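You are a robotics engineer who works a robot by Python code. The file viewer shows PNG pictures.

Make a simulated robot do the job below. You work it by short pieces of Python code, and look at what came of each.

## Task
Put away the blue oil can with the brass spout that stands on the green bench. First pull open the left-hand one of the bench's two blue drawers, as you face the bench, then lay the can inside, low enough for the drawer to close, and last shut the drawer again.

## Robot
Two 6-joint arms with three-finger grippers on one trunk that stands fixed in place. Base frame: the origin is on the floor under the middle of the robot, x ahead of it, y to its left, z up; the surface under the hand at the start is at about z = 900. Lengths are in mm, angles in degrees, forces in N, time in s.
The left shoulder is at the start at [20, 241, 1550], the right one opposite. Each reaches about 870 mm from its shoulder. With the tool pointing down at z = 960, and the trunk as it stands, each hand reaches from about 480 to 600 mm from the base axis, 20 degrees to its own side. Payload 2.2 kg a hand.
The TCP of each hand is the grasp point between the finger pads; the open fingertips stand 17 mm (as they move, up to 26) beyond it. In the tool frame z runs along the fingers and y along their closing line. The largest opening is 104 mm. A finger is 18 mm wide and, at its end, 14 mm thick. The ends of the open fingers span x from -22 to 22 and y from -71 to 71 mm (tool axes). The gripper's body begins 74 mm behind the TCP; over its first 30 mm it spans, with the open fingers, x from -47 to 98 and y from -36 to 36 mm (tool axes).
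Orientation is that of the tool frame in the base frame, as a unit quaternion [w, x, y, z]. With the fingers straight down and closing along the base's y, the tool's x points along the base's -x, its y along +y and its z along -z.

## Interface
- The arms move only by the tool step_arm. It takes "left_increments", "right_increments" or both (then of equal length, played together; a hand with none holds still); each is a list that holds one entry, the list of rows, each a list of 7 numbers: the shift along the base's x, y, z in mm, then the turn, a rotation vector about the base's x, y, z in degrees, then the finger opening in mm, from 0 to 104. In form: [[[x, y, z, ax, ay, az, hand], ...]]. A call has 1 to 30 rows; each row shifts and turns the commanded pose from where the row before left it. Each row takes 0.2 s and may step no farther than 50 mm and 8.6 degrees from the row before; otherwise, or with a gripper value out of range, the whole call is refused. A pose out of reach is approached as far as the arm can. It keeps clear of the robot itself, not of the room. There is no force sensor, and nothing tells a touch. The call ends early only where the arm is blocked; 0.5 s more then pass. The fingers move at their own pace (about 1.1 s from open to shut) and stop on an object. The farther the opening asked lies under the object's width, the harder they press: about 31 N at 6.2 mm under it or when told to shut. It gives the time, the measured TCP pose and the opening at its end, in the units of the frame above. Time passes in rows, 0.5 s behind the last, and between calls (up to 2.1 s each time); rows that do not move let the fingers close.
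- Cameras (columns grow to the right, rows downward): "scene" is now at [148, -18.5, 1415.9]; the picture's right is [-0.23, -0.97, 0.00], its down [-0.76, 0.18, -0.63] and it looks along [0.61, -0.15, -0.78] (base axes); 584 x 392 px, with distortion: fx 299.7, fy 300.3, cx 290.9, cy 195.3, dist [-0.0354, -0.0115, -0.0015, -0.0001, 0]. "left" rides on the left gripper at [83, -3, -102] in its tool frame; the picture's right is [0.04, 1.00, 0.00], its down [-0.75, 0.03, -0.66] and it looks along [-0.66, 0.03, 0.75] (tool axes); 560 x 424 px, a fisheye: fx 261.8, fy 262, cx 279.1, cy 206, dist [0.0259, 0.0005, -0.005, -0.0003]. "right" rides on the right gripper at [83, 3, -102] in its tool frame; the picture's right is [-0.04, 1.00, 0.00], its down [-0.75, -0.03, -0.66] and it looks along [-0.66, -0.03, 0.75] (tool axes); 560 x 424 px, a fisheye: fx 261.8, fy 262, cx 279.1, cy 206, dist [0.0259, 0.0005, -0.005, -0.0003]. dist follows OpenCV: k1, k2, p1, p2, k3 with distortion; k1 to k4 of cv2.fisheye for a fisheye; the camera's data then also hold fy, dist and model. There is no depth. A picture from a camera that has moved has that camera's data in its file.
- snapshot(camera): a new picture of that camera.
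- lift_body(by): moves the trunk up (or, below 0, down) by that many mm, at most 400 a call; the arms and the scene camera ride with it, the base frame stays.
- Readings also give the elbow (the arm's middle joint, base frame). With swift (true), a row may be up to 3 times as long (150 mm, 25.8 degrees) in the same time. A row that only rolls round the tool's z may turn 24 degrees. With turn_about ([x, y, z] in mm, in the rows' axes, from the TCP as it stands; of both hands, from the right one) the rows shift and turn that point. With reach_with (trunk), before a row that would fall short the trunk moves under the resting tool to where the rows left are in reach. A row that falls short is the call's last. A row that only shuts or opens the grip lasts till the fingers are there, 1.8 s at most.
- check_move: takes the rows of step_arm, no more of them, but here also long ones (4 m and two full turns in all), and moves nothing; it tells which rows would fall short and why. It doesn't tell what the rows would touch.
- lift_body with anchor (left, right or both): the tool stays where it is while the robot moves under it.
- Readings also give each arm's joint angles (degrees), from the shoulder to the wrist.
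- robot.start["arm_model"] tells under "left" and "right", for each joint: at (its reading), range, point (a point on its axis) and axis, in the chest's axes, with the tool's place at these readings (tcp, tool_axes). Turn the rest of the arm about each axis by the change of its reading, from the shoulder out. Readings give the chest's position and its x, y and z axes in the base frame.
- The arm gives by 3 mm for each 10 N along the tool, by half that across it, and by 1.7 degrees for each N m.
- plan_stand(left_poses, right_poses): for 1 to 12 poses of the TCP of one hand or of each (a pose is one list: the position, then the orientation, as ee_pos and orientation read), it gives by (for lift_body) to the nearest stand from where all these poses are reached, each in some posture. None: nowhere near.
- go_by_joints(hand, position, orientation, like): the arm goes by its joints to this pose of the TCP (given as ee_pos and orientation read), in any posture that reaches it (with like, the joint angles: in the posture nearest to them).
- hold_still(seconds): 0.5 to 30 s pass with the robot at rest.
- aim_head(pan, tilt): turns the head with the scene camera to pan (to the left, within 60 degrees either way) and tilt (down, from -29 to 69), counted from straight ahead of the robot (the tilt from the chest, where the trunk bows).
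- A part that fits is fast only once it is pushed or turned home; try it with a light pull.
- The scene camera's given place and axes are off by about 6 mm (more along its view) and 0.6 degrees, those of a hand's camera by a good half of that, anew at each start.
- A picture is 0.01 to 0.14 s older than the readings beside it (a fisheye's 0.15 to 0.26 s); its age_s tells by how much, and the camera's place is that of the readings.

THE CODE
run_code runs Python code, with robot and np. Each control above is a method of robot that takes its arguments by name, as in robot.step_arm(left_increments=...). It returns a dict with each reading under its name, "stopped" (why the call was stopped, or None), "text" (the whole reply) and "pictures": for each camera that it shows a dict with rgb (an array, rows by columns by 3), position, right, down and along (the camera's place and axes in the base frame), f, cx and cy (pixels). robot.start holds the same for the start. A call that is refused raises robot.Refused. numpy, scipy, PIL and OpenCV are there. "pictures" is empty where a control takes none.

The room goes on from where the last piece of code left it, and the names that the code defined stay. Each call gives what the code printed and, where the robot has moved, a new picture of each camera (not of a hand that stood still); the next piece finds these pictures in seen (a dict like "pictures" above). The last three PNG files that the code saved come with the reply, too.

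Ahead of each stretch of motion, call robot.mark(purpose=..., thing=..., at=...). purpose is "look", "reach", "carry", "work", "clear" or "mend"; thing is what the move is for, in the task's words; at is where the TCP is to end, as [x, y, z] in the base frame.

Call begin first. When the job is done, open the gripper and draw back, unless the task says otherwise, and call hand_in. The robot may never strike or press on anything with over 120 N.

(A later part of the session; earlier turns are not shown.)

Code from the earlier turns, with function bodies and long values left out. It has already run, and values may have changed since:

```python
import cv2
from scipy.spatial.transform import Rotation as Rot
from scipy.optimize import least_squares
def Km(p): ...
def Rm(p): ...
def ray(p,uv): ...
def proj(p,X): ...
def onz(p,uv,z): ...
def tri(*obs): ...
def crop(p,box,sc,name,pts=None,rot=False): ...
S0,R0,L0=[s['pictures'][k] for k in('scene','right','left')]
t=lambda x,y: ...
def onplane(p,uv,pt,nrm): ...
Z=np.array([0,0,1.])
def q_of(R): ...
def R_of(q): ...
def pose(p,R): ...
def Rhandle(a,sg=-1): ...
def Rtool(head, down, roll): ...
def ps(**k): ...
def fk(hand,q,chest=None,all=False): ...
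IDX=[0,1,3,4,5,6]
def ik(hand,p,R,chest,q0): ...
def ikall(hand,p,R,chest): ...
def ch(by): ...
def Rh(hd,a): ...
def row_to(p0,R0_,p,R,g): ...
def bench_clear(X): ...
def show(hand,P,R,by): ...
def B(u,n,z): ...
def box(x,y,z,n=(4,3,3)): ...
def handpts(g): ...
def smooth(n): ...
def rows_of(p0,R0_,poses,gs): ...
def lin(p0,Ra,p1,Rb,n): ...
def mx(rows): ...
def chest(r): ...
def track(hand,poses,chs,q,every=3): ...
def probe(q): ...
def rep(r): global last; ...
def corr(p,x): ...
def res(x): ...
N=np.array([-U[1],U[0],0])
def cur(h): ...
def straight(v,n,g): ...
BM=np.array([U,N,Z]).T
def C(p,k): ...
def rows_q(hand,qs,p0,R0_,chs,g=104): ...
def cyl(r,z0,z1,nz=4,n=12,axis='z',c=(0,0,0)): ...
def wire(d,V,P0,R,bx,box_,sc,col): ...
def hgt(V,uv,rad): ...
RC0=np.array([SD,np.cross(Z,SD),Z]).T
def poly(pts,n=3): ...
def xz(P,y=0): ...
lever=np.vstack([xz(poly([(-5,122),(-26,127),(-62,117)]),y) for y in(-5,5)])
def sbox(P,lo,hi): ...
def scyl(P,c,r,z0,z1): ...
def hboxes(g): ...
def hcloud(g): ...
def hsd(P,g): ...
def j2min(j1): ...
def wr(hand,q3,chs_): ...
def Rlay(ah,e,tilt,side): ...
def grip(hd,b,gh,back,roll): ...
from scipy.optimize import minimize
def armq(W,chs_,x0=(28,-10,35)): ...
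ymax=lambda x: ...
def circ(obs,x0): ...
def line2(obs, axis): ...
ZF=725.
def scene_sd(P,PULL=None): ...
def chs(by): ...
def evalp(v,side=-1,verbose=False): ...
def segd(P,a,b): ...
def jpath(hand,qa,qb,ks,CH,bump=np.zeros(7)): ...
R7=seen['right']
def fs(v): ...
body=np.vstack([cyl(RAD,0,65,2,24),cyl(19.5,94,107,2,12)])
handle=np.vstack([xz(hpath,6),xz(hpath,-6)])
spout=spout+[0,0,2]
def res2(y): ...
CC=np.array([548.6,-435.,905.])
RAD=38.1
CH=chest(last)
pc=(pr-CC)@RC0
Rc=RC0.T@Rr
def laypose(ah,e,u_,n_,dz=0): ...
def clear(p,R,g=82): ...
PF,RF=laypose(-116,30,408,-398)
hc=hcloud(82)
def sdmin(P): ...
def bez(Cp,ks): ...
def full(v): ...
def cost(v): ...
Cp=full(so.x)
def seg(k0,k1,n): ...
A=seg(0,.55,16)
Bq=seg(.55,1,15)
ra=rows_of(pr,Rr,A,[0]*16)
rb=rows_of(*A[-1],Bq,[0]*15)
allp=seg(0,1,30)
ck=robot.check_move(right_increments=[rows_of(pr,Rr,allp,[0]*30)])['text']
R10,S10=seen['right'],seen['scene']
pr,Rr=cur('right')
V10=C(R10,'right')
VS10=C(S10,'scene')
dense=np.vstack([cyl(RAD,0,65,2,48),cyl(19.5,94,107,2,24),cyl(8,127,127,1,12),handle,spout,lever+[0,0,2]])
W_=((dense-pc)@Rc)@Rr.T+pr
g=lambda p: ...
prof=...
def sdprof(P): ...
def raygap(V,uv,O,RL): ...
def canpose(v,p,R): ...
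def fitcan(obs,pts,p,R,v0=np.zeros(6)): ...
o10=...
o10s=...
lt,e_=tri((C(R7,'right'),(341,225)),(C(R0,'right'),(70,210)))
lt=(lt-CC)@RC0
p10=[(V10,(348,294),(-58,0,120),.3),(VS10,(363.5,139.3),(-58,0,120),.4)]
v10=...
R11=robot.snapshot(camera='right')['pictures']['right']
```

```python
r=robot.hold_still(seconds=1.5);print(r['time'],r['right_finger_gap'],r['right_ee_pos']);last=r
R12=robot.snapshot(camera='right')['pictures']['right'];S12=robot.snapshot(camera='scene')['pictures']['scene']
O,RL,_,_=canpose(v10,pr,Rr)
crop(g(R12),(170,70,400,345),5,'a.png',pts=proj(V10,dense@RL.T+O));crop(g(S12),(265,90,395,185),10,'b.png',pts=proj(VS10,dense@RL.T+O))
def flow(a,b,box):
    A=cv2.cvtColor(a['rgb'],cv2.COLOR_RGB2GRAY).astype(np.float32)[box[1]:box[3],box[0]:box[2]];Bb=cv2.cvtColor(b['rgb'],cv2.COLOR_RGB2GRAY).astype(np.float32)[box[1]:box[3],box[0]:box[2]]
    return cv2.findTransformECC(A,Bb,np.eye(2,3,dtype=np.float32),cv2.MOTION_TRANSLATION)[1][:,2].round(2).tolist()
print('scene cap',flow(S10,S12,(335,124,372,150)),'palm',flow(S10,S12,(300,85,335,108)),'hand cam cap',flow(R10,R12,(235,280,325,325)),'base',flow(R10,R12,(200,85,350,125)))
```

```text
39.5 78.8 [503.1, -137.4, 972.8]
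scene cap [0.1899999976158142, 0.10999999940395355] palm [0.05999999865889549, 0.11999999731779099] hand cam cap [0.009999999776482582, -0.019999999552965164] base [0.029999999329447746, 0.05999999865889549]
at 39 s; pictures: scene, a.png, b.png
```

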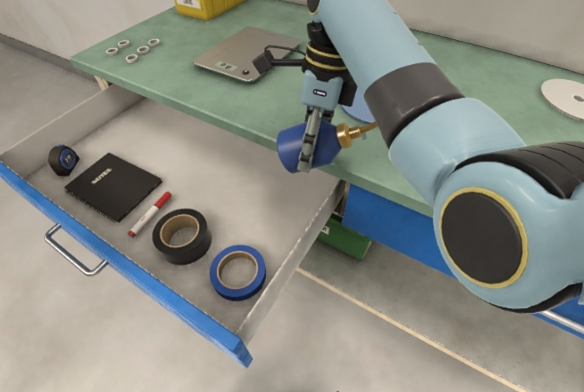

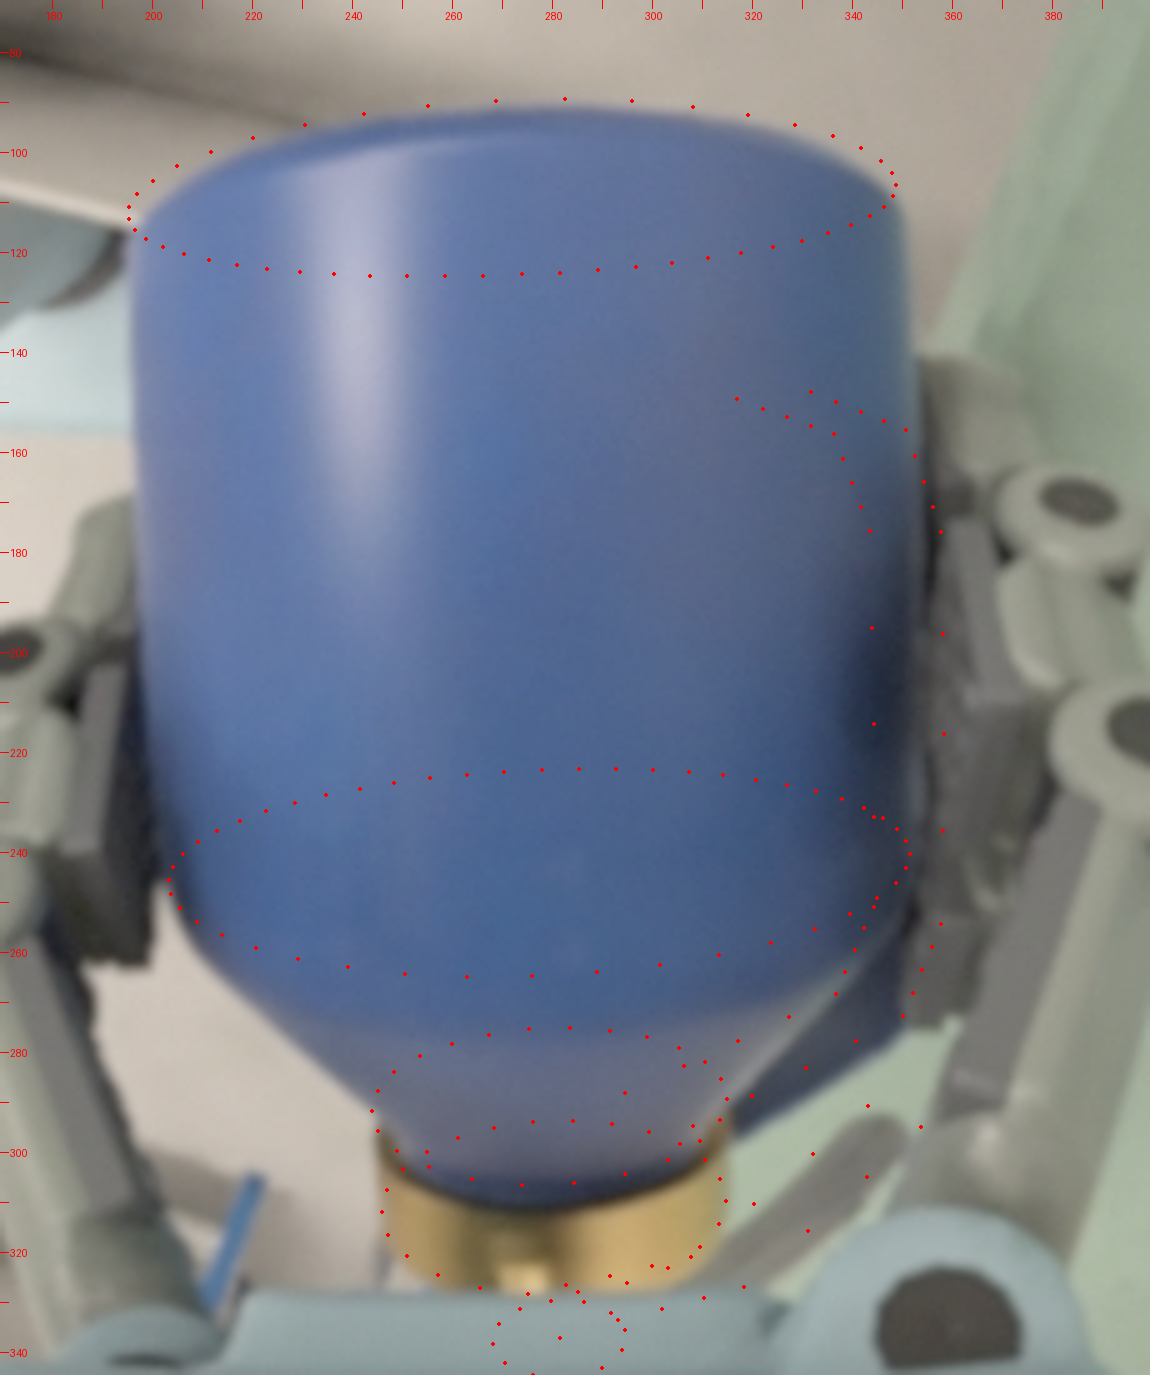

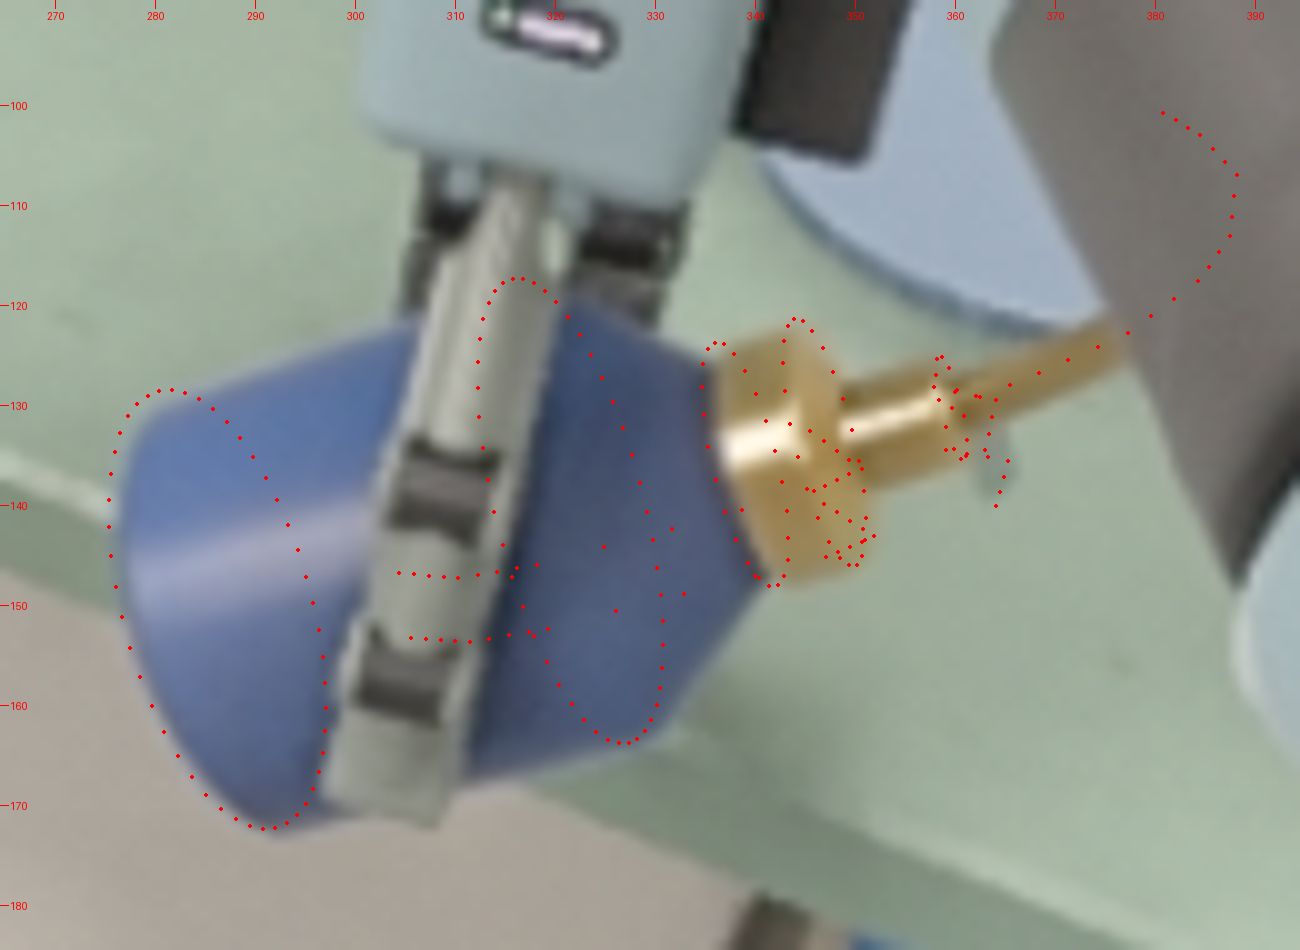

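```python
def L_(a,b,n=25): return np.linspace(B(*a),B(*b),n)
th=np.linspace(0,2*np.pi,30)
model=np.vstack([L_((228,-166,820),(228,-520,820)),L_((229,-166,725),(229,-680,725)),L_((100,-500,899),(700,-500,899),40),L_((100,-500,869),(700,-500,869),40),
  np.array([B(320+56.3*np.cos(a),-279+56.3*np.sin(a),748) for a in th]),L_((206,-166,858),(600,-166,858))])
crop(g(R12),(40,0,460,180),4,'a.png',pts=proj(V10,model))
crop(g(S12),(140,100,400,380),4,'b.png',pts=proj(VS10,model))
_,_,Gt,Rt=canpose((v10+np.array([4.3,.9,-1.2,.7,15,.9]))/2,pr,Rr)
Rc=Rt.T;pc=np.array([0,0,40.])-Rc@Gt;print(pc)
canall=np.vstack([body,handle,spout,lever+[3,0,0]]);can_t=(canall-pc)@Rc
tab=np.array([wr('right',(j1,j2min(j1),22),chs(-150))[5] for j1 in np.arange(10,50,2.)])
def laypose(ah,e,tl,u_,n_,dz=0):
    RL=Rlay(ah,e,tl,-1);O=B(u_,n_,0)-RL[:,2]*40;O=O+Z*(ZF+dz-(canall@RL.T+O)[:,2].min());return O+RL@pc,RL@Rc
def evalq(v,tl,verbose=False):
    Pt,Rt=laypose(v[0],v[1],tl,v[2],v[3]);m={};W=Pt-Rt[:,2]*212
    hp=np.vstack([hcloud(92)@Rt.T+Pt,W+48*np.array([-N,-Z,(-N-Z)/1.414])])
    for dz in(0,40,80):
        for k,d in scene_sd(hp+Z*dz).items(): m['h_'+k]=min(m.get('h_'+k,1e9),d+(8 if k=='floor' else 0))
        for k,d in scene_sd(can_t@Rt.T+Pt+Z*dz).items():
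            if k!='floor': m['c_'+k]=min(m.get('c_'+k,1e9),d)
    m['bodyup']=16-((body@Rc-pc@Rc)@Rt.T+Pt)[:,2].min()+ZF
    m['reach']=ymax(W[0])-W[1]
    if verbose: print('  v',np.array(v),'W',W,'Pt',Pt,{k:round(float(d)) for k,d in m.items() if d<30})
    a=np.array(list(m.values()));return -2*np.log(np.exp(-a/2).sum())
for tl in(0,-4,-8,-12):
    v0=[-120,28,400,-410]
    r_=minimize(lambda v:-evalq(v,tl),v0,method='Nelder-Mead',options=dict(maxfev=400,initial_simplex=np.vstack([v0,v0+np.diag([6,3,10,10])])))
    print(tl,round(-r_.fun,1));evalq(r_.x,tl,True)
```

```text
[-2.6  2.4 42.7]
0 13.1
  v [-105.3   33.4  416.9 -398.5] W [527.7 -96.9 938.2] Pt [576.7   9.2 761.3] {'h_bench': 17, 'h_floor': 16, 'c_side': 18, 'c_black': 19, 'bodyup': 15, 'reach': 18}
-4 13.2
  v [-108.6   31.5  421.3 -400.2] W [ 516.4 -101.2  930.4] Pt [581.   11.3 762.7] {'h_bench': 17, 'h_black': 29, 'h_floor': 16, 'c_side': 19, 'c_black': 18, 'bodyup': 15, 'reach': 19}
-8 13.0
  v [-109.2   28.7  424.8 -401.3] W [ 507.1 -106.5  921.4] Pt [584.5  13.2 764.5] {'h_bench': 17, 'h_black': 26, 'h_floor': 16, 'c_side': 19, 'c_black': 18, 'bodyup': 15, 'reach': 20}
-12 12.4
  v [-109.7   25.2  426.5 -402.2] W [ 494.5 -111.   910.8] Pt [586.6  13.9 766.3] {'h_bench': 17, 'h_black': 24, 'h_floor': 15, 'c_side': 19, 'c_black': 18, 'bodyup': 14, 'reach': 18}
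at 39 s; pictures: a.png, b.png
```

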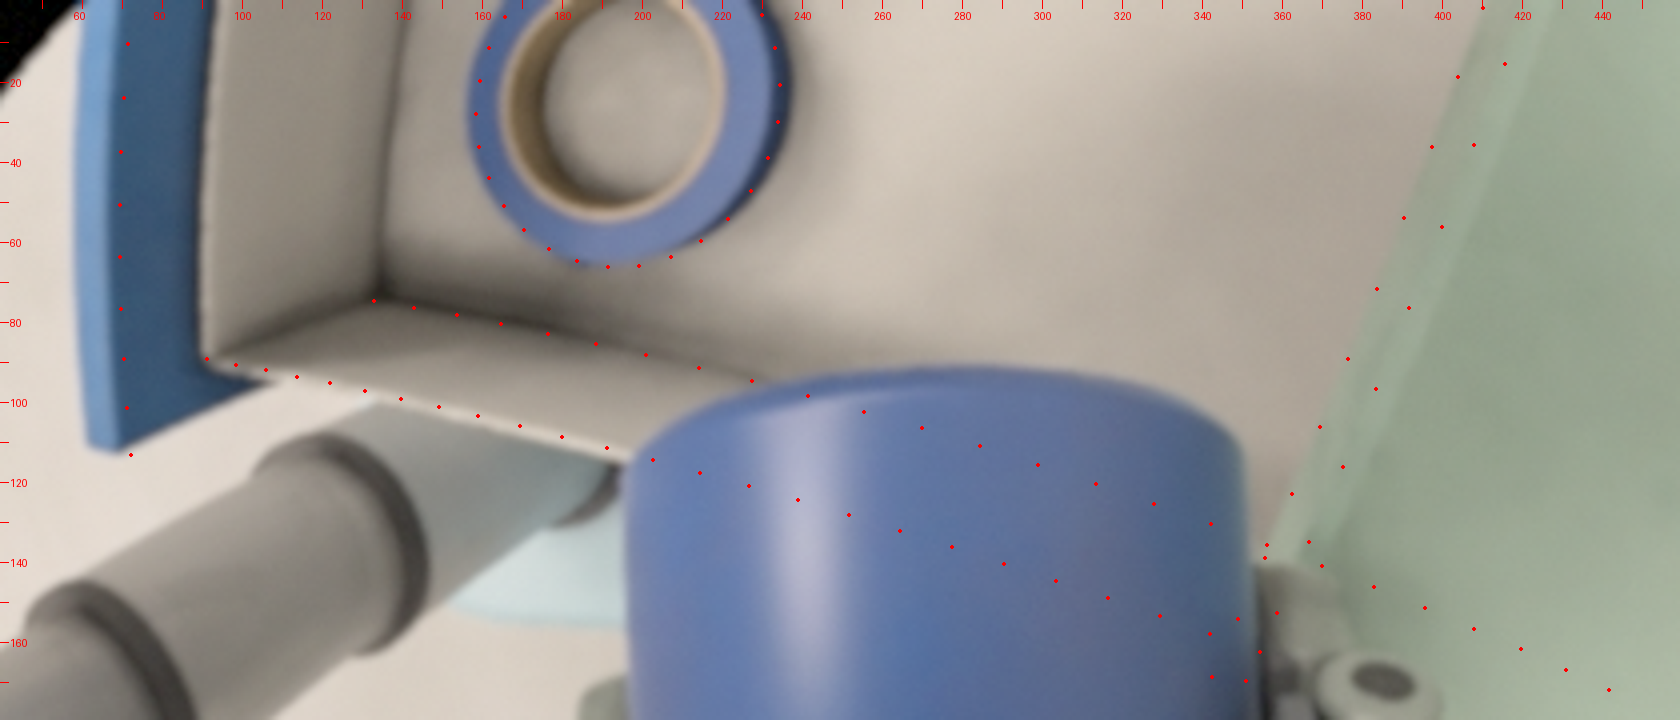

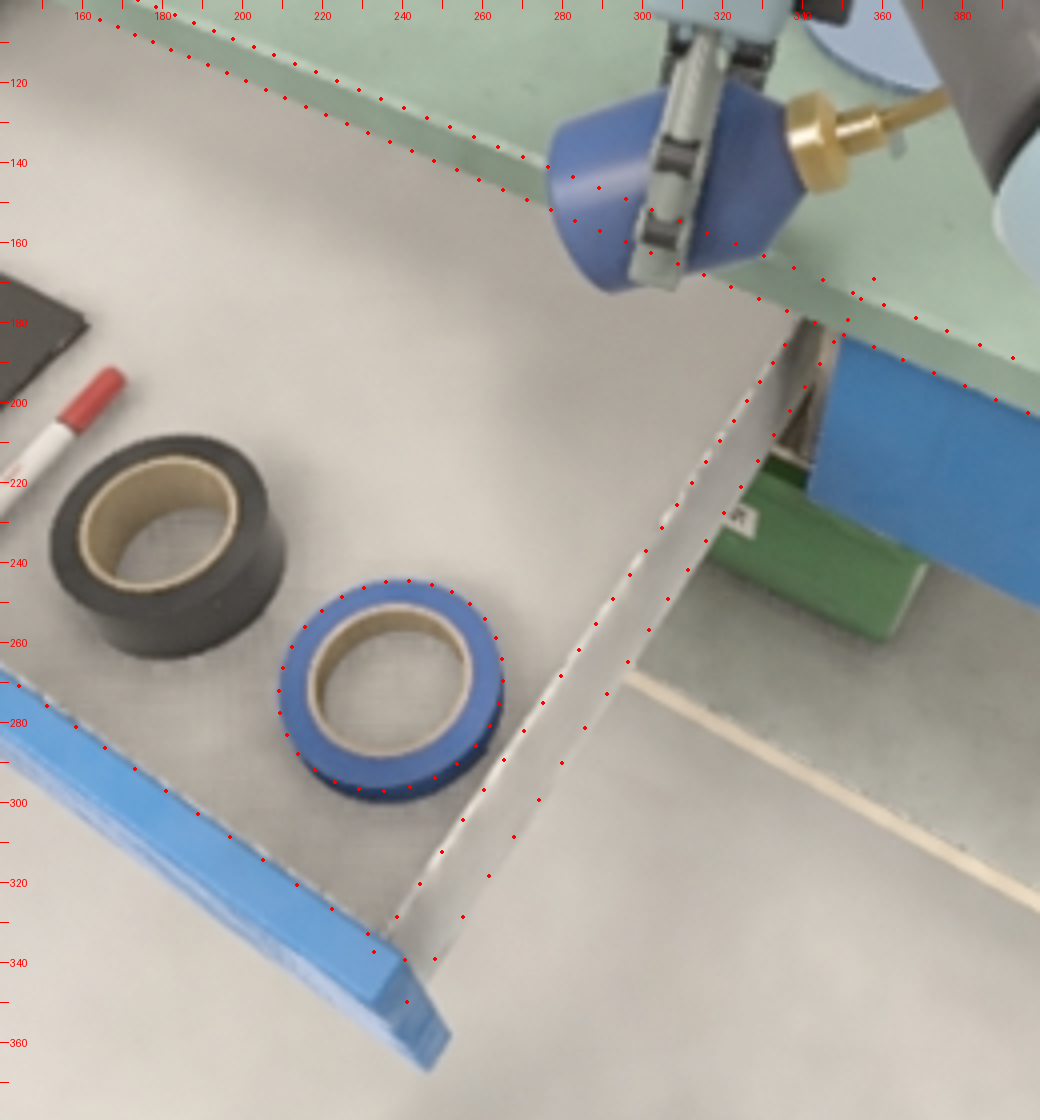

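```python
PF,RF=laypose(-110,30,-2,420,-403);print(PF,PF-RF[:,2]*212,clear(PF,RF,92))
CH=chest(last);qA,_=ik('right',pr,Rr,CH,last['right_joint angles'])
for dz in(105,115,125,135):
    q,e=ik('right',PF+Z*dz,RF,CH,[35,-12,0,30,40,-50,90]);print(dz,q,round(e,1),j2min(q[0]).round(1),{k:v for k,v in clear(PF+Z*dz,RF).items() if v<40})
HOV=120;qB,_=ik('right',PF+Z*HOV,RF,CH,[35,-12,0,30,40,-50,90])
can2=can_t@Rot.from_euler('y',12,degrees=True).as_matrix().T
pts_t=np.vstack([can_t,can2,hc]);nc=2*len(can_t)
def sdmin(P):
    Q=P@BM
    d=np.minimum(sbox(Q,(-700,-1200,853),(1100,-499,905)),sbox(Q,(223,-1000,715),(231,-165,823)))
    return d
K=4
ks=np.linspace(0,1,17)[1:-1]
def cost(v):
    Cp=full(v);Q=bez(Cp,ks);o=[];Ps=[pr];Rs=[Rr]
    for k,q in zip(ks,Q):
        p,R,J=fk('right',q,CH,True);Ps.append(p);Rs.append(R)
        d=sdmin(pts_t@R.T+p);want=min(24,8+k*120)
        o+=[3*max(0,want-d[:nc].min()),3*max(0,24-d[nc:].min()),3*max(0,66-sdmin(J[5:6])[0]),30*max(0,j2min(q[0])+.7-q[1]),3*max(0,27-q[3])]
    Ps.append(PF+Z*HOV);Rs.append(RF)
    dP=np.diff(Ps,axis=0);dR=np.array([Rot.from_matrix(b@a.T).as_rotvec(degrees=True) for a,b in zip(Rs[:-1],Rs[1:])])*3
    return np.r_[o,.3*dP.ravel(),.3*dR.ravel(),1.2*np.diff(dP,axis=0).ravel(),1.2*np.diff(dR,axis=0).ravel()]
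v0=np.array([(qA+(qB-qA)*i/K)[IDX] for i in range(1,K)]).ravel()
so=least_squares(cost,v0,max_nfev=40,diff_step=1e-3);Cp=full(so.x)
for k,q in zip(np.linspace(0,1,11),bez(Cp,np.linspace(0,1,11))):
    p,R,J=fk('right',q,CH,True);d=sdmin(pts_t@R.T+p);a=R@Rc.T[:,2];sp=R@Rc.T[:,0]
    print(round(k,2),p,q[IDX],'j2m',(q[1]-j2min(q[0])).round(1),'can',d[:nc//2].min().round(),d[nc//2:nc].min().round(),'hand',d[nc:].min().round(),'tilt',np.degrees(np.arccos(np.clip(a[2],-1,1))).round(),'sp',np.degrees(np.arcsin(sp[2])).round())
Bq=seg(0,1,14);rb=rows_of(pr,Rr,Bq,[0]*14);print(mx(rb));print(robot.check_move(right_increments=[rb])['text'])
```

```text
[582.1   8.3 761. ] [512.4 -95.5 932.2] {'h_bench': 29, 'h_side': 73, 'h_front': 177, 'h_blue': 38, 'h_black': 32, 'h_floor': 5, 'c_bench': 82, 'c_side': 19, 'c_front': 185, 'c_blue': 62, 'c_black': 21, 'c_floor': 0, 'w_bench': 20, 'w_side': 77}
105 [ 34.7 -13.5   0.   33.2  22.4 -46.7 100.2] 0.0 -12.7 {'h_bench': 20, 'c_bench': 14}
115 [ 33.  -13.8   0.   38.1  20.8 -49.6 101.9] 0.0 -12.1 {'h_bench': 20, 'c_bench': 8}
125 [ 31.7 -14.1   0.   42.1  19.6 -52.3 103.1] 0.0 -11.8 {'h_bench': 20, 'c_bench': 8}
135 [ 30.6 -14.4   0.   45.7  18.5 -54.7 104.2] 0.0 -11.4 {'h_bench': 23, 'c_bench': 8}
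0.0 [ 503.  -137.3  972.7] [  28.5   -8.3   72.     3.1 -105.9  122.8] j2m 2.6 can 23.0 23.0 hand 37.0 tilt 63.0 sp 44.0
0.1 [ 507.1 -111.9  966.7] [  29.9   -9.5   67.9    5.6 -103.6  124.4] j2m 1.7 can 27.0 25.0 hand 31.0 tilt 66.0 sp 47.0
0.2 [511.6 -89.6 958.1] [  30.9  -10.5   63.9    7.7 -100.3  125.5] j2m 1.0 can 30.0 24.0 hand 32.0 tilt 69.0 sp 49.0
0.3 [517.5 -68.8 947.3] [ 32.3 -11.2  58.9  10.1 -95.9 125.5] j2m 0.7 can 28.0 24.0 hand 34.0 tilt 72.0 sp 51.0
0.4 [524.8 -48.8 935.3] [ 34.1 -11.6  52.7  13.2 -90.7 124.2] j2m 0.9 can 27.0 31.0 hand 35.0 tilt 75.0 sp 53.0
0.5 [532.9 -30.5 923.4] [ 36.5 -11.7  45.5  17.  -84.6 121.5] j2m 1.5 can 33.0 39.0 hand 38.0 tilt 79.0 sp 54.0
0.6 [541.4 -15.2 912.3] [ 39.1 -11.5  37.9  21.1 -78.  117.7] j2m 2.4 can 37.0 44.0 hand 37.0 tilt 83.0 sp 54.0
0.7 [550.4  -4.  901.9] [ 41.1 -11.4  31.4  24.7 -71.1 113.1] j2m 3.0 can 38.0 45.0 hand 37.0 tilt 87.0 sp 53.0
0.8 [560.4   3.1 891.7] [ 41.5 -11.6  27.8  26.8 -64.  108.4] j2m 2.9 can 35.0 42.0 hand 35.0 tilt 90.0 sp 48.0
0.9 [571.6   7.6 882.3] [ 39.2 -12.3  29.7  25.9 -57.2 104.5] j2m 1.7 can 27.0 36.0 hand 31.0 tilt 91.0 sp 41.0
1.0 [582.1   8.3 881. ] [ 32.3 -14.   40.2  20.2 -51.  102.5] j2m -2.0 can 15.0 20.0 hand 27.0 tilt 92.0 sp 30.0
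(np.float64(20.6), np.float64(6.81))
every row is in reach
at 39 s; pictures: scene
```

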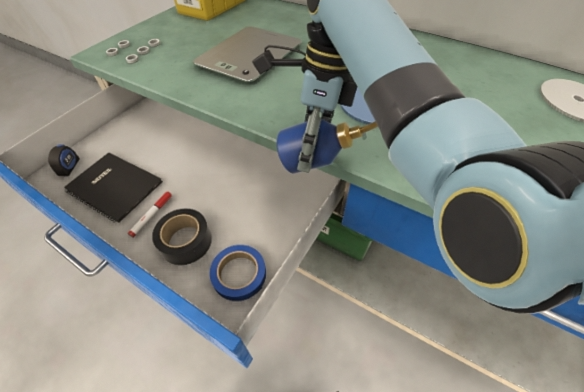

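```python
PF,RF=laypose(-109,30,-4,420,-403);print(PF,PF-RF[:,2]*212,clear(PF,RF,92))
HOV=99;qB,e=ik('right',PF+Z*HOV,RF,CH,[35,-12,0,30,40,-50,90]);print(qB,e,j2min(qB[0]))
v0=np.array([(qA+(qB-qA)*i/K)[IDX] for i in range(1,K)]).ravel()
so=least_squares(cost,v0,max_nfev=40,diff_step=1e-3);Cp=full(so.x);ok=True
for k,q in zip(np.linspace(0,1,11),bez(Cp,np.linspace(0,1,11))):
    p,R,J=fk('right',q,CH,True);d=sdmin(pts_t@R.T+p);a=R@Rc.T[:,2];sp=R@Rc.T[:,0]
    ok&=d.min()>19 and q[1]-j2min(q[0])>-.2
    print(round(k,2),p,q[IDX],'j2m',(q[1]-j2min(q[0])).round(1),'can',d[:nc//2].min().round(),d[nc//2:nc].min().round(),'hand',d[nc:].min().round(),'tilt',np.degrees(np.arccos(np.clip(a[2],-1,1))).round(),'sp',np.degrees(np.arcsin(sp[2])).round())
Bq=seg(0,1,14);rb=rows_of(pr,Rr,Bq,[0]*14);print(mx(rb));ck=robot.check_move(right_increments=[rb])['text'];print(ck,ok)
if ok and 'every row' in ck:
    robot.mark(purpose='carry',thing='blue oil can',at=[float(v) for v in PF])
    r=robot.step_arm(right_increments=[rb]);rep(r);print(np.array(r['right_ee_pos'])-Bq[-1][0],Rot.from_matrix(R_of(r['right_orientation'])@Bq[-1][1].T).as_rotvec(degrees=True))
```

```text
[582.2   8.4 761.7] [ 512.4 -102.2  928.6] {'h_bench': 26, 'h_side': 71, 'h_front': 178, 'h_blue': 38, 'h_black': 32, 'h_floor': 6, 'c_bench': 82, 'c_side': 17, 'c_front': 185, 'c_blue': 62, 'c_black': 21, 'c_floor': 0, 'w_bench': 14, 'w_side': 71}
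[ 36.2 -12.7   0.   28.8  27.9 -44.4  95.2] 2.869287381426799e-13 -13.111009155877682
0.0 [ 503.  -137.3  972.7] [  28.5   -8.3   72.     3.1 -105.9  122.8] j2m 2.6 can 23.0 23.0 hand 37.0 tilt 63.0 sp 44.0
0.1 [ 503.6 -114.9  967.6] [  28.2   -9.1   70.8    6.5 -103.6  124.4] j2m 1.7 can 28.0 25.0 hand 32.0 tilt 67.0 sp 47.0
0.2 [506.  -94.8 960.3] [  28.2   -9.7   68.8    9.9 -100.4  125. ] j2m 1.1 can 31.0 25.0 hand 33.0 tilt 71.0 sp 49.0
0.3 [510.4 -76.6 950.9] [ 28.3 -10.   65.9  13.1 -96.4 124.6] j2m 0.8 can 29.0 24.0 hand 36.0 tilt 75.0 sp 51.0
0.4 [517.1 -60.2 939.6] [ 28.8 -10.3  62.2  16.  -91.4 123.1] j2m 0.7 can 26.0 29.0 hand 34.0 tilt 79.0 sp 52.0
0.5 [525.6 -45.4 926.6] [ 29.6 -10.5  57.7  18.5 -85.5 120.6] j2m 0.7 can 28.0 33.0 hand 35.0 tilt 82.0 sp 51.0
0.6 [535.8 -32.1 912.3] [ 30.7 -10.7  52.5  20.7 -78.8 117. ] j2m 0.8 can 29.0 34.0 hand 31.0 tilt 85.0 sp 50.0
0.7 [547.1 -20.3 897.5] [ 31.9 -11.   46.7  22.6 -71.2 112.5] j2m 0.9 can 28.0 33.0 hand 29.0 tilt 88.0 sp 46.0
0.8 [558.8  -9.7 883.2] [ 33.4 -11.4  40.7  24.4 -62.9 107.3] j2m 0.9 can 25.0 33.0 hand 28.0 tilt 91.0 sp 42.0
0.9 [570.6  -0.3 870.5] [ 34.8 -11.9  34.6  26.  -53.9 101.4] j2m 0.8 can 24.0 36.0 hand 27.0 tilt 93.0 sp 36.0
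1.0 [582.2   8.4 860.7] [ 36.2 -12.7  28.8  27.9 -44.4  95.2] j2m 0.5 can 24.0 37.0 hand 27.0 tilt 94.0 sp 30.0
(np.float64(18.7), np.float64(4.95))
every row is in reach True
stopped None
time 42.6
left_ee_pos [459.4, 386.3, 1093.5]
left_orientation [0.292, -0.343, 0.704, -0.549]
left_finger_gap 33.9
left_joint angles [-17.4, 52.7, 0.0, 97.1, 137.8, -29.3, -5.7]
left_elbow [-13.3, 512.6, 1232.3]
right_ee_pos [583.2, 7.1, 862.3]
right_orientation [-0.117, 0.755, 0.569, 0.305]
right_finger_gap 78.8
right_joint angles [36.7, -12.5, 0.0, 27.7, 28.5, -44.0, 94.3]
right_elbow [246.2, -168.9, 1191.8]
right joints allow a turn about the tool's z of [70.0, -260.0]
trunk travel left (down, up) [-632.0, 110.0]
chest position [1.9, -0.3, 1439.7]
chest axes [[1.0, 0.0, -0.003], [0.0, 1.0, -0.0002], [0.003, 0.0002, 1.0]]
head pan, tilt [-13.5, 51.1]
[ 1.  -1.3  1.6] [ 0.  -0.1  0.3]
at 43 s; pictures: scene, right
```

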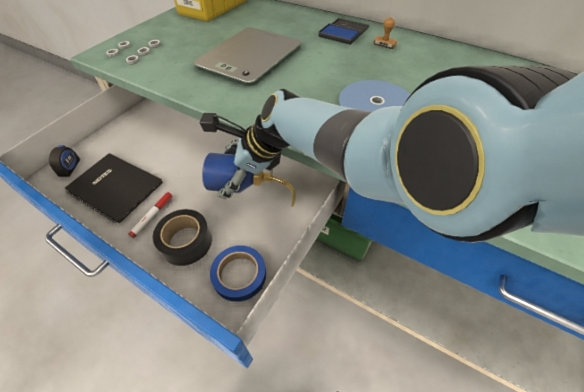

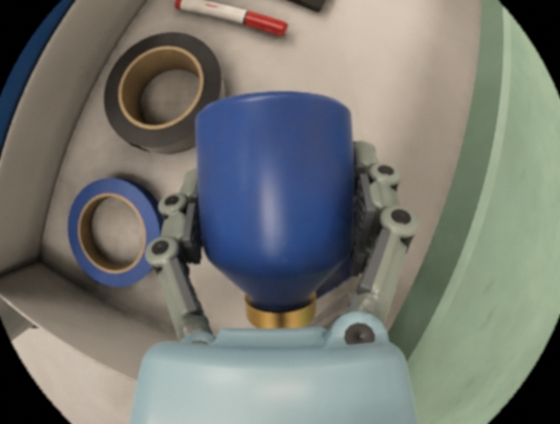

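```python
R13,S13=seen['right'],seen['scene'];pr,Rr=cur('right');V13=C(R13,'right');VS13=C(S13,'scene')
print(flow(R12,R13,(245,285,315,325)))
cw=((dense-pc)@Rc)@Rr.T+pr
crop(g(S13),(190,100,350,250),7,'a.png',pts=proj(VS13,np.vstack([cw,model])))
bk=np.array([B(469+57.3*np.cos(a),-278+57.3*np.sin(a),773) for a in th])
crop(g(R13),(0,0,560,424),3,'b.png',pts=proj(V13,np.vstack([model,bk])))
for dz in(0,30,60,90,99):print(dz,clear(pr-Z*dz,Rr))
print((cw[-50:]@BM).min(0),(cw@BM).min(0),(cw@BM).max(0))
```

```text
[0.9399999976158142, -1.1799999475479126]
0 {'h_bench': 18, 'h_side': 121, 'h_front': 184, 'h_blue': 102, 'h_black': 76, 'h_floor': 107, 'c_bench': 18, 'c_side': 73, 'c_front': 187, 'c_blue': 115, 'c_black': 70, 'c_floor': 101, 'w_bench': 86, 'w_side': 164}
30 {'h_bench': 18, 'h_side': 103, 'h_front': 184, 'h_blue': 80, 'h_black': 53, 'h_floor': 77, 'c_bench': 42, 'c_side': 50, 'c_front': 186, 'c_blue': 94, 'c_black': 47, 'c_floor': 71, 'w_bench': 60, 'w_side': 135}
60 {'h_bench': 18, 'h_side': 85, 'h_front': 184, 'h_blue': 60, 'h_black': 37, 'h_floor': 47, 'c_bench': 55, 'c_side': 29, 'c_front': 186, 'c_blue': 76, 'c_black': 29, 'c_floor': 41, 'w_bench': 35, 'w_side': 107}
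90 {'h_bench': 24, 'h_side': 73, 'h_front': 184, 'h_blue': 46, 'h_black': 36, 'h_floor': 17, 'c_bench': 73, 'c_side': 17, 'c_front': 186, 'c_blue': 65, 'c_black': 23, 'c_floor': 11, 'w_bench': 16, 'w_side': 80}
99 {'h_bench': 24, 'h_side': 71, 'h_front': 184, 'h_blue': 45, 'h_black': 36, 'h_floor': 8, 'c_bench': 79, 'c_side': 17, 'c_front': 186, 'c_blue': 64, 'c_black': 22, 'c_floor': 2, 'w_bench': 12, 'w_side': 72}
[ 246.8 -489.2  825.1] [ 246.8 -489.2  825.1] [ 472.7 -352.7  914.2]
at 43 s; pictures: a.png, b.png
```

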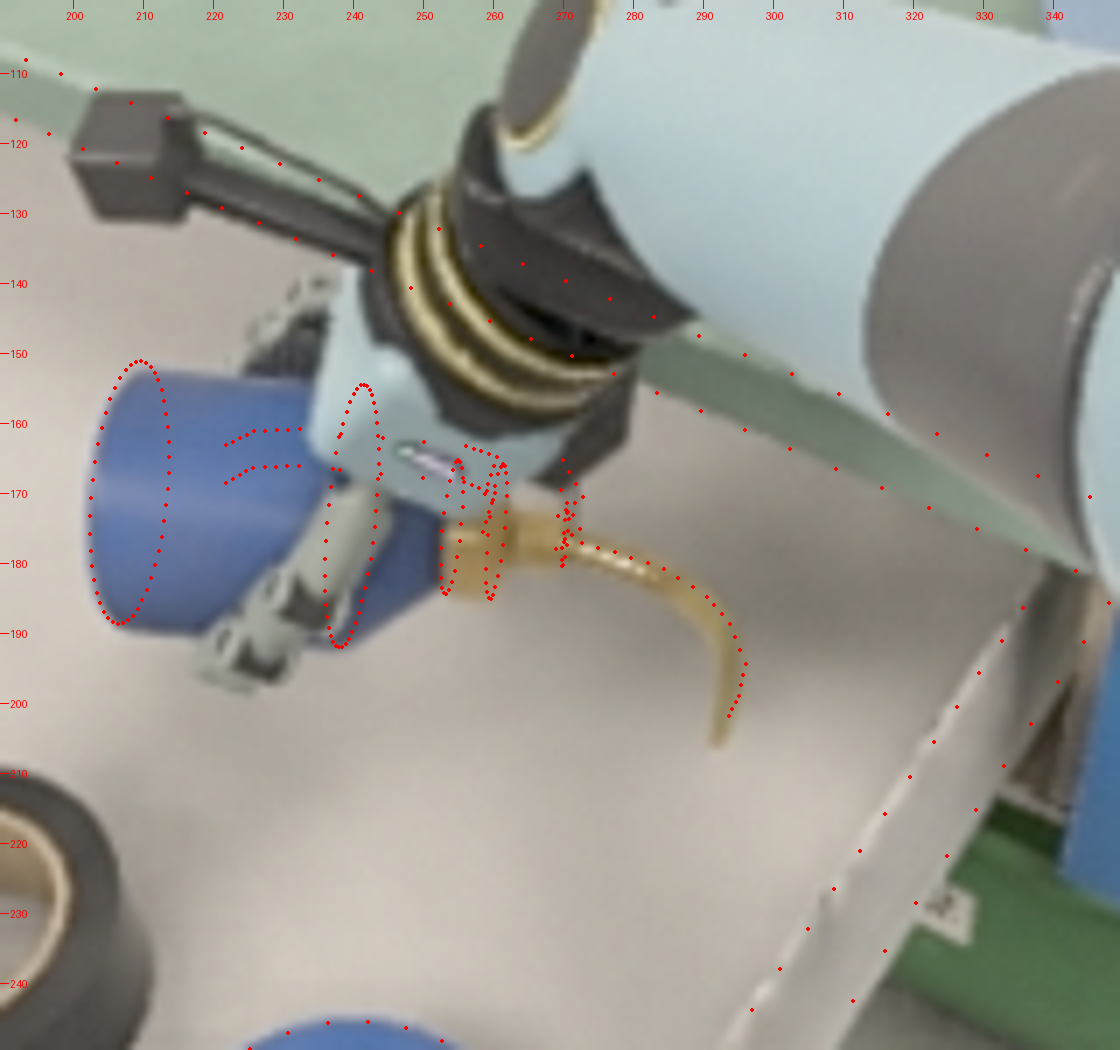

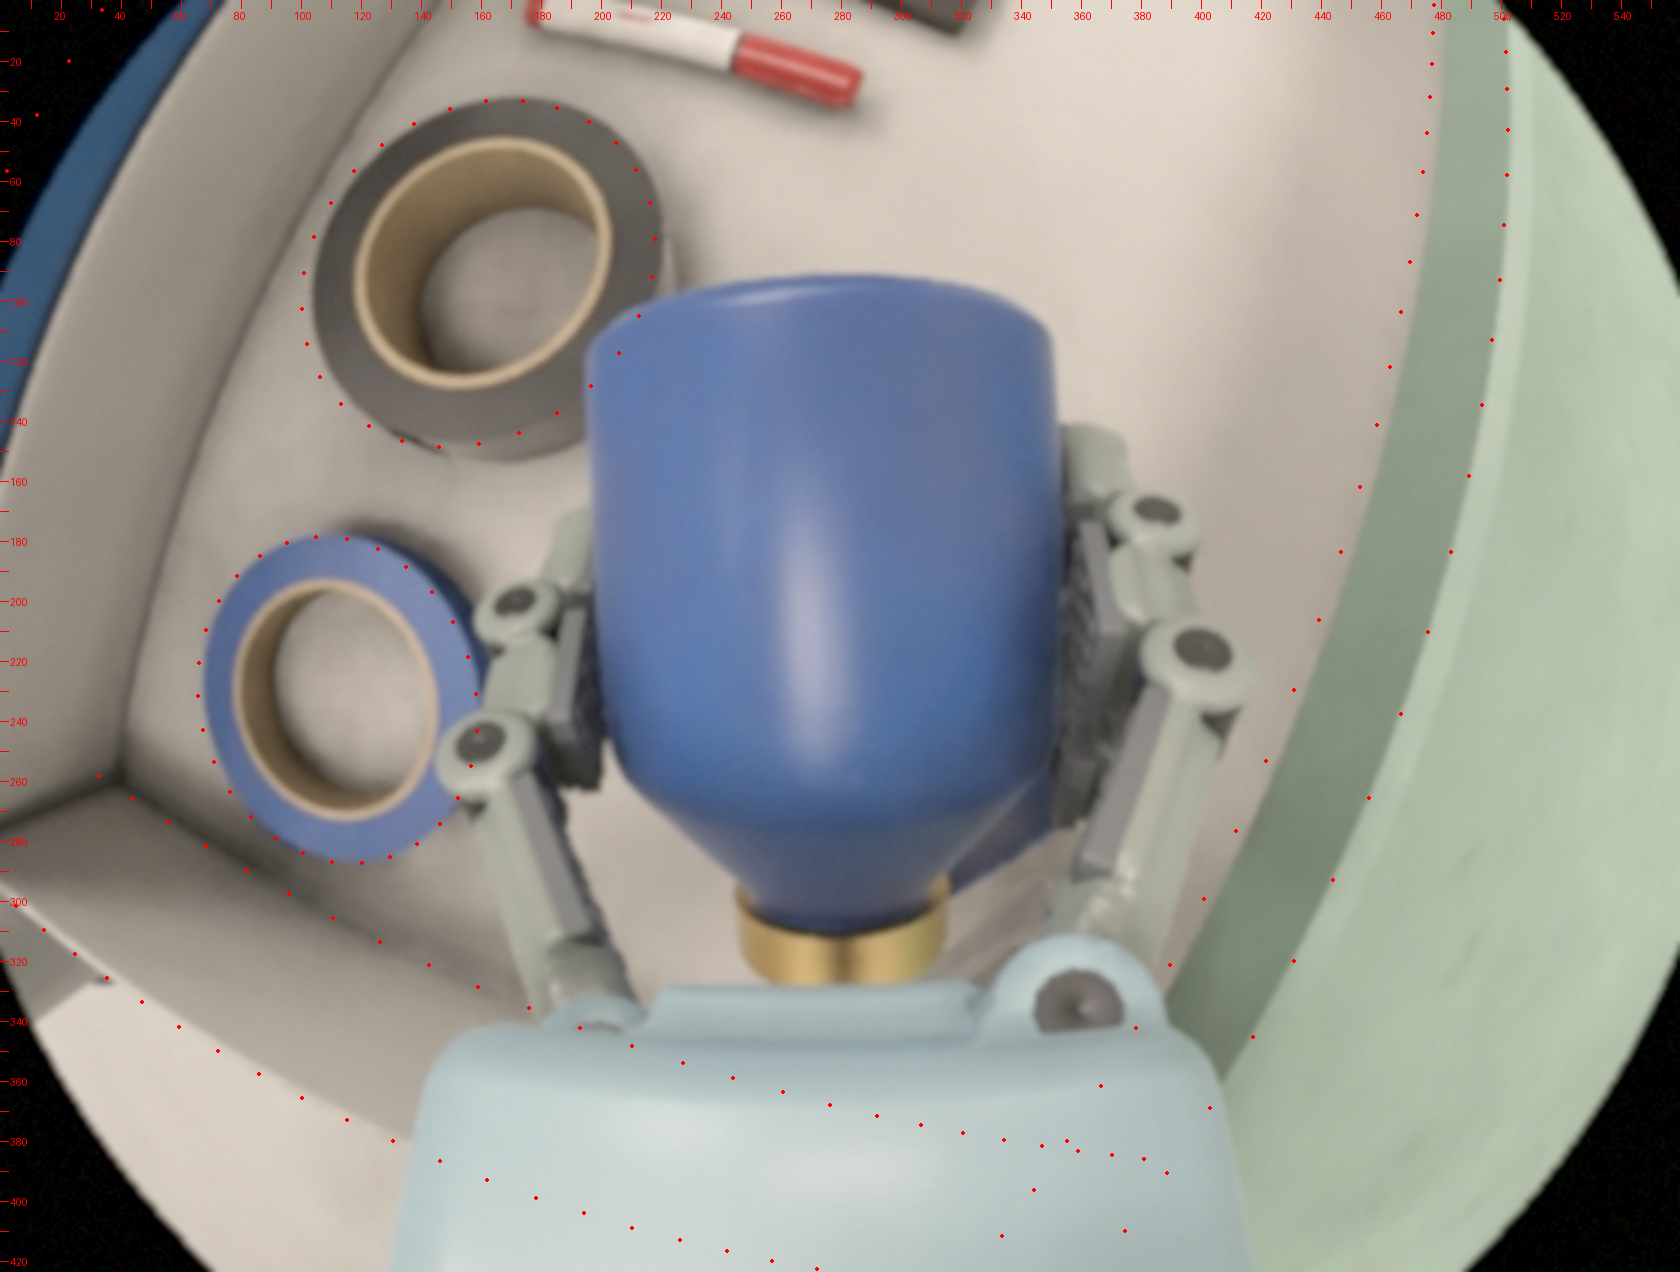

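```python
robot.mark(purpose='carry',thing='blue oil can',at=[float(v) for v in PF])
r=robot.lift_body(by=-93);rep(r);pr,Rr=cur('right');print(clear(pr,Rr))
```

```text
stopped None
time 44.3
left_ee_pos [458.9, 385.5, 1001.0]
left_orientation [0.292, -0.343, 0.704, -0.549]
left_finger_gap 33.9
left_joint angles [-17.6, 53.3, 0.0, 97.6, 139.3, -28.9, -6.8]
left_elbow [-12.9, 515.0, 1141.2]
right_ee_pos [581.4, 8.9, 768.8]
right_orientation [-0.117, 0.755, 0.569, 0.305]
right_finger_gap 78.8
right_joint angles [35.7, -12.7, 0.0, 30.5, 27.4, -45.2, 95.2]
right_elbow [241.2, -165.3, 1089.8]
trunk travel left (down, up) [-539.0, 203.0]
chest position [2.7, 0.1, 1347.4]
chest axes [[0.9999, 0.0, -0.0123], [0.0, 1.0, -0.0001], [0.0123, 0.0001, 0.9999]]
head pan, tilt [-13.5, 51.1]
{'h_bench': 26, 'h_side': 72, 'h_front': 181, 'h_blue': 44, 'h_black': 34, 'h_floor': 14, 'c_bench': 77, 'c_side': 17, 'c_front': 184, 'c_blue': 62, 'c_black': 20, 'c_floor': 7, 'w_bench': 17, 'w_side': 77}
at 44 s; pictures: scene, right, left
```

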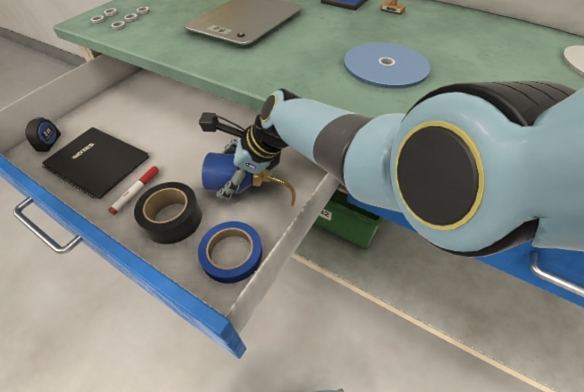

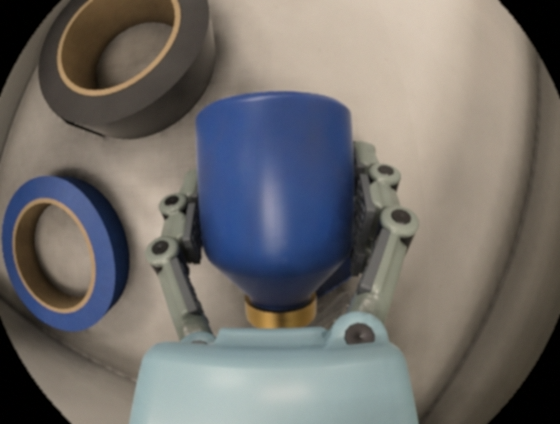

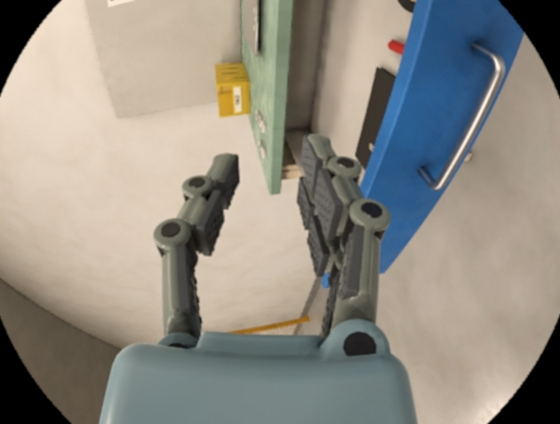

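```python
R14,S14=seen['right'],seen['scene'];V14=C(R14,'right');VS14=C(S14,'scene')
crop(g(R14),(0,0,240,340),4,'a.png',pts=proj(V14,np.vstack([model,bk,bk-Z*48])));crop(g(R13),(40,20,240,300),5,'b.png')
```

```text
at 44 s; pictures: a.png, b.png
```

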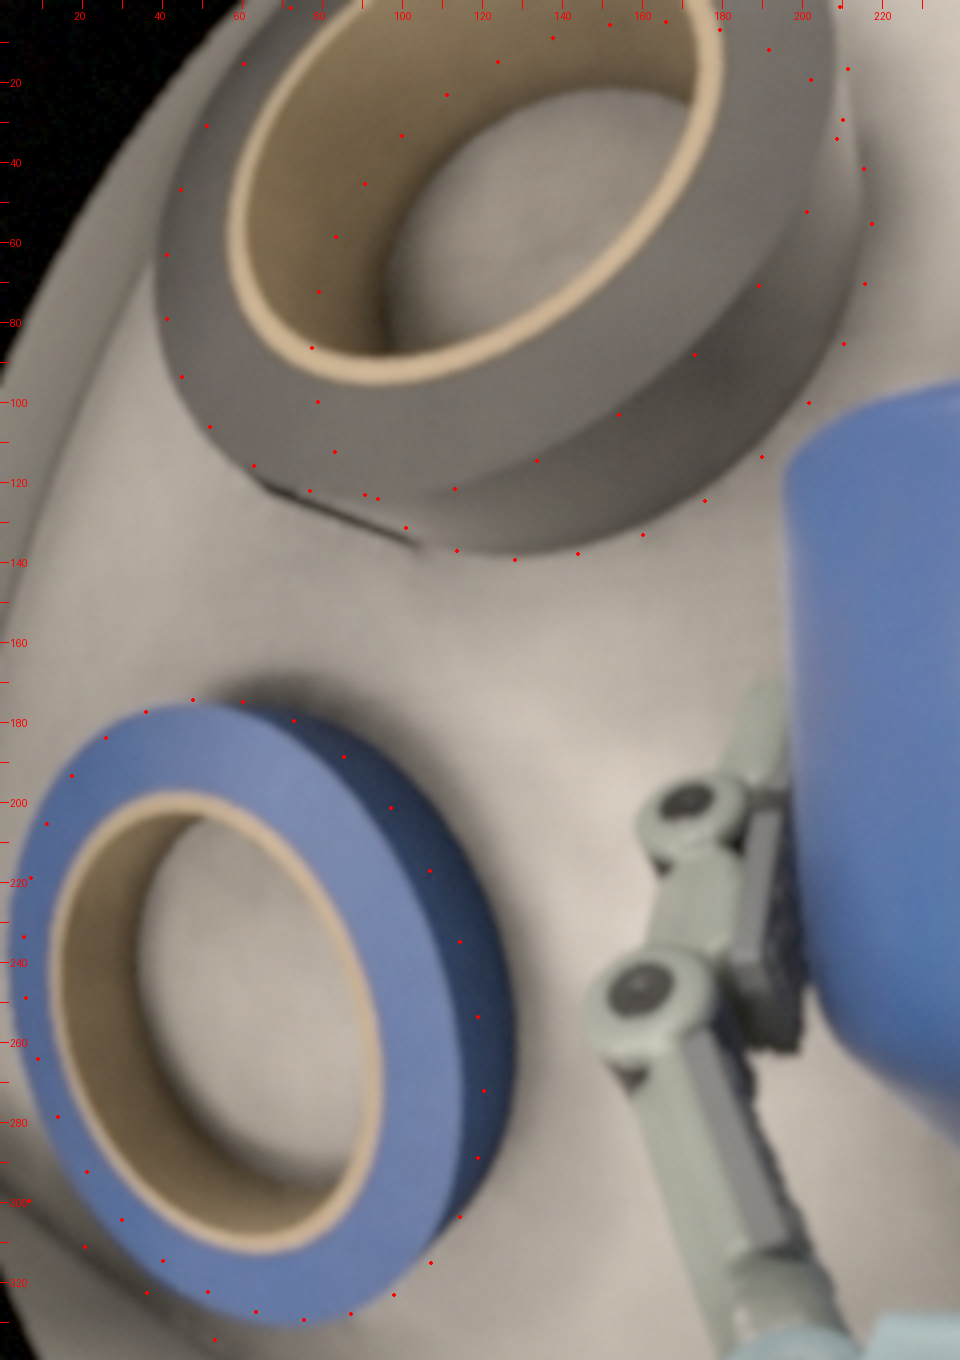

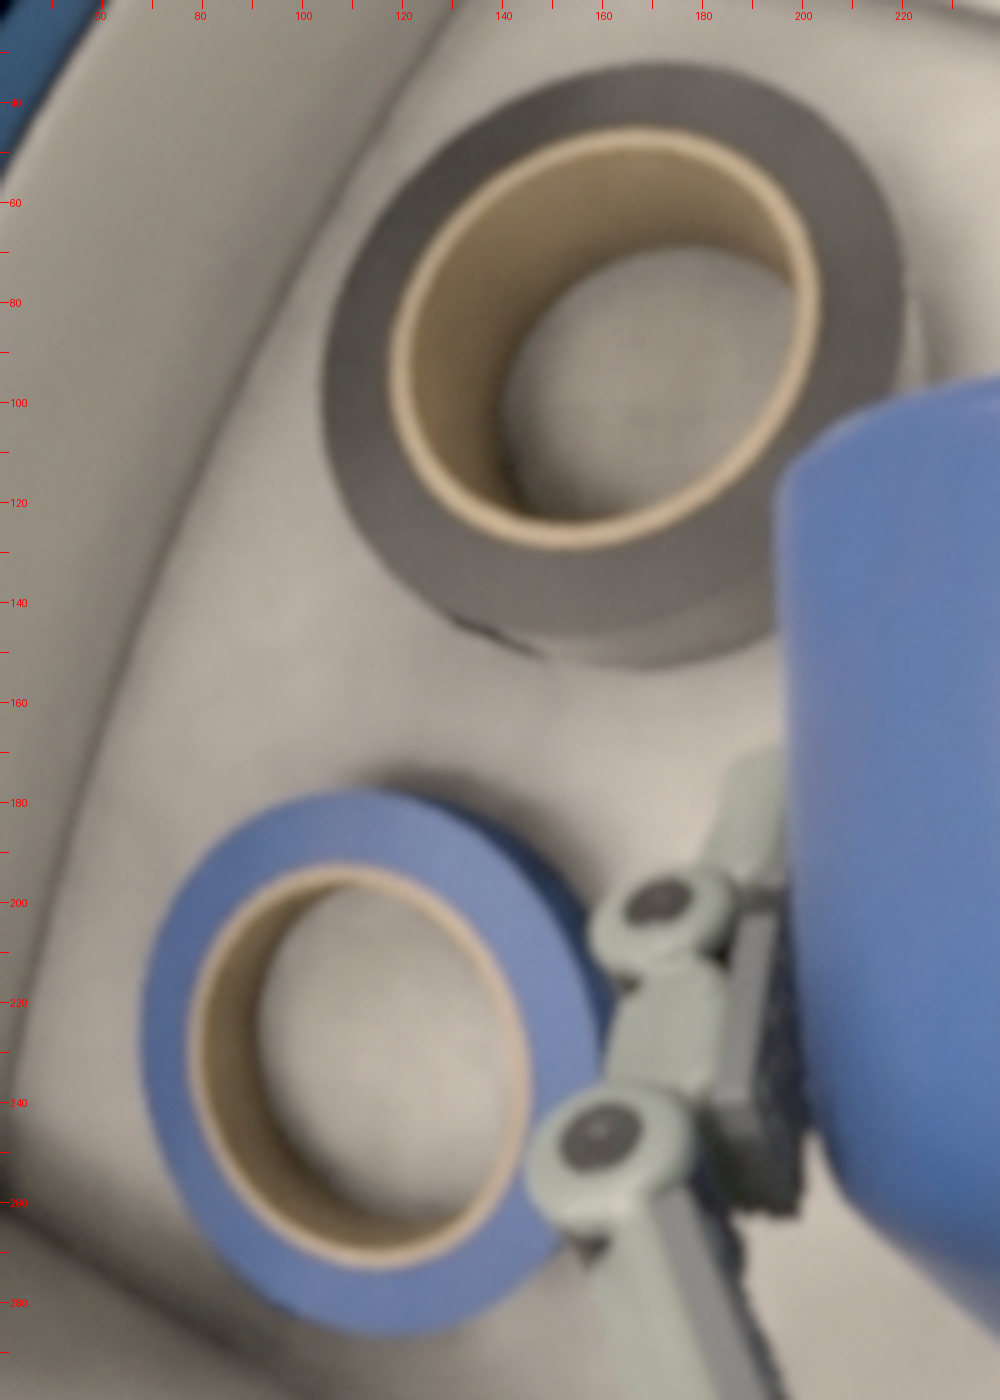

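```python
dn=straight(np.array([0,0,-10.]),4,0);print(robot.check_move(right_increments=[dn])['text'])
p_before=pr.copy()
r=robot.step_arm(right_increments=[dn]);rep(r);pr,Rr=cur('right');print(pr-p_before,clear(pr,Rr))
```

```text
every row is in reach
stopped None
time 45.4
left_ee_pos [456.7, 386.4, 1000.2]
left_orientation [0.294, -0.343, 0.704, -0.549]
left_finger_gap 33.9
left_joint angles [-17.6, 53.2, 0.0, 97.5, 139.2, -28.9, -6.8]
left_elbow [-12.9, 515.0, 1141.2]
right_ee_pos [582.8, 7.7, 763.4]
right_orientation [-0.115, 0.755, 0.569, 0.304]
right_finger_gap 78.8
right_joint angles [38.6, -12.5, 0.0, 24.1, 29.5, -41.9, 93.0]
right_elbow [253.0, -165.5, 1104.3]
right joints allow a turn about the tool's z of [90.0, -260.0]
trunk travel left (down, up) [-539.0, 203.0]
chest position [2.3, 0.5, 1347.4]
chest axes [[0.9999, 0.0001, -0.0111], [-0.0001, 1.0, -0.0002], [0.0111, 0.0002, 0.9999]]
head pan, tilt [-13.5, 51.1]
[ 1.4 -1.2 -5.4] {'h_bench': 25, 'h_side': 71, 'h_front': 183, 'h_blue': 45, 'h_black': 35, 'h_floor': 8, 'c_bench': 80, 'c_side': 17, 'c_front': 186, 'c_blue': 63, 'c_black': 22, 'c_floor': 2, 'w_bench': 14, 'w_side': 73}
at 45 s; pictures: scene, right
```

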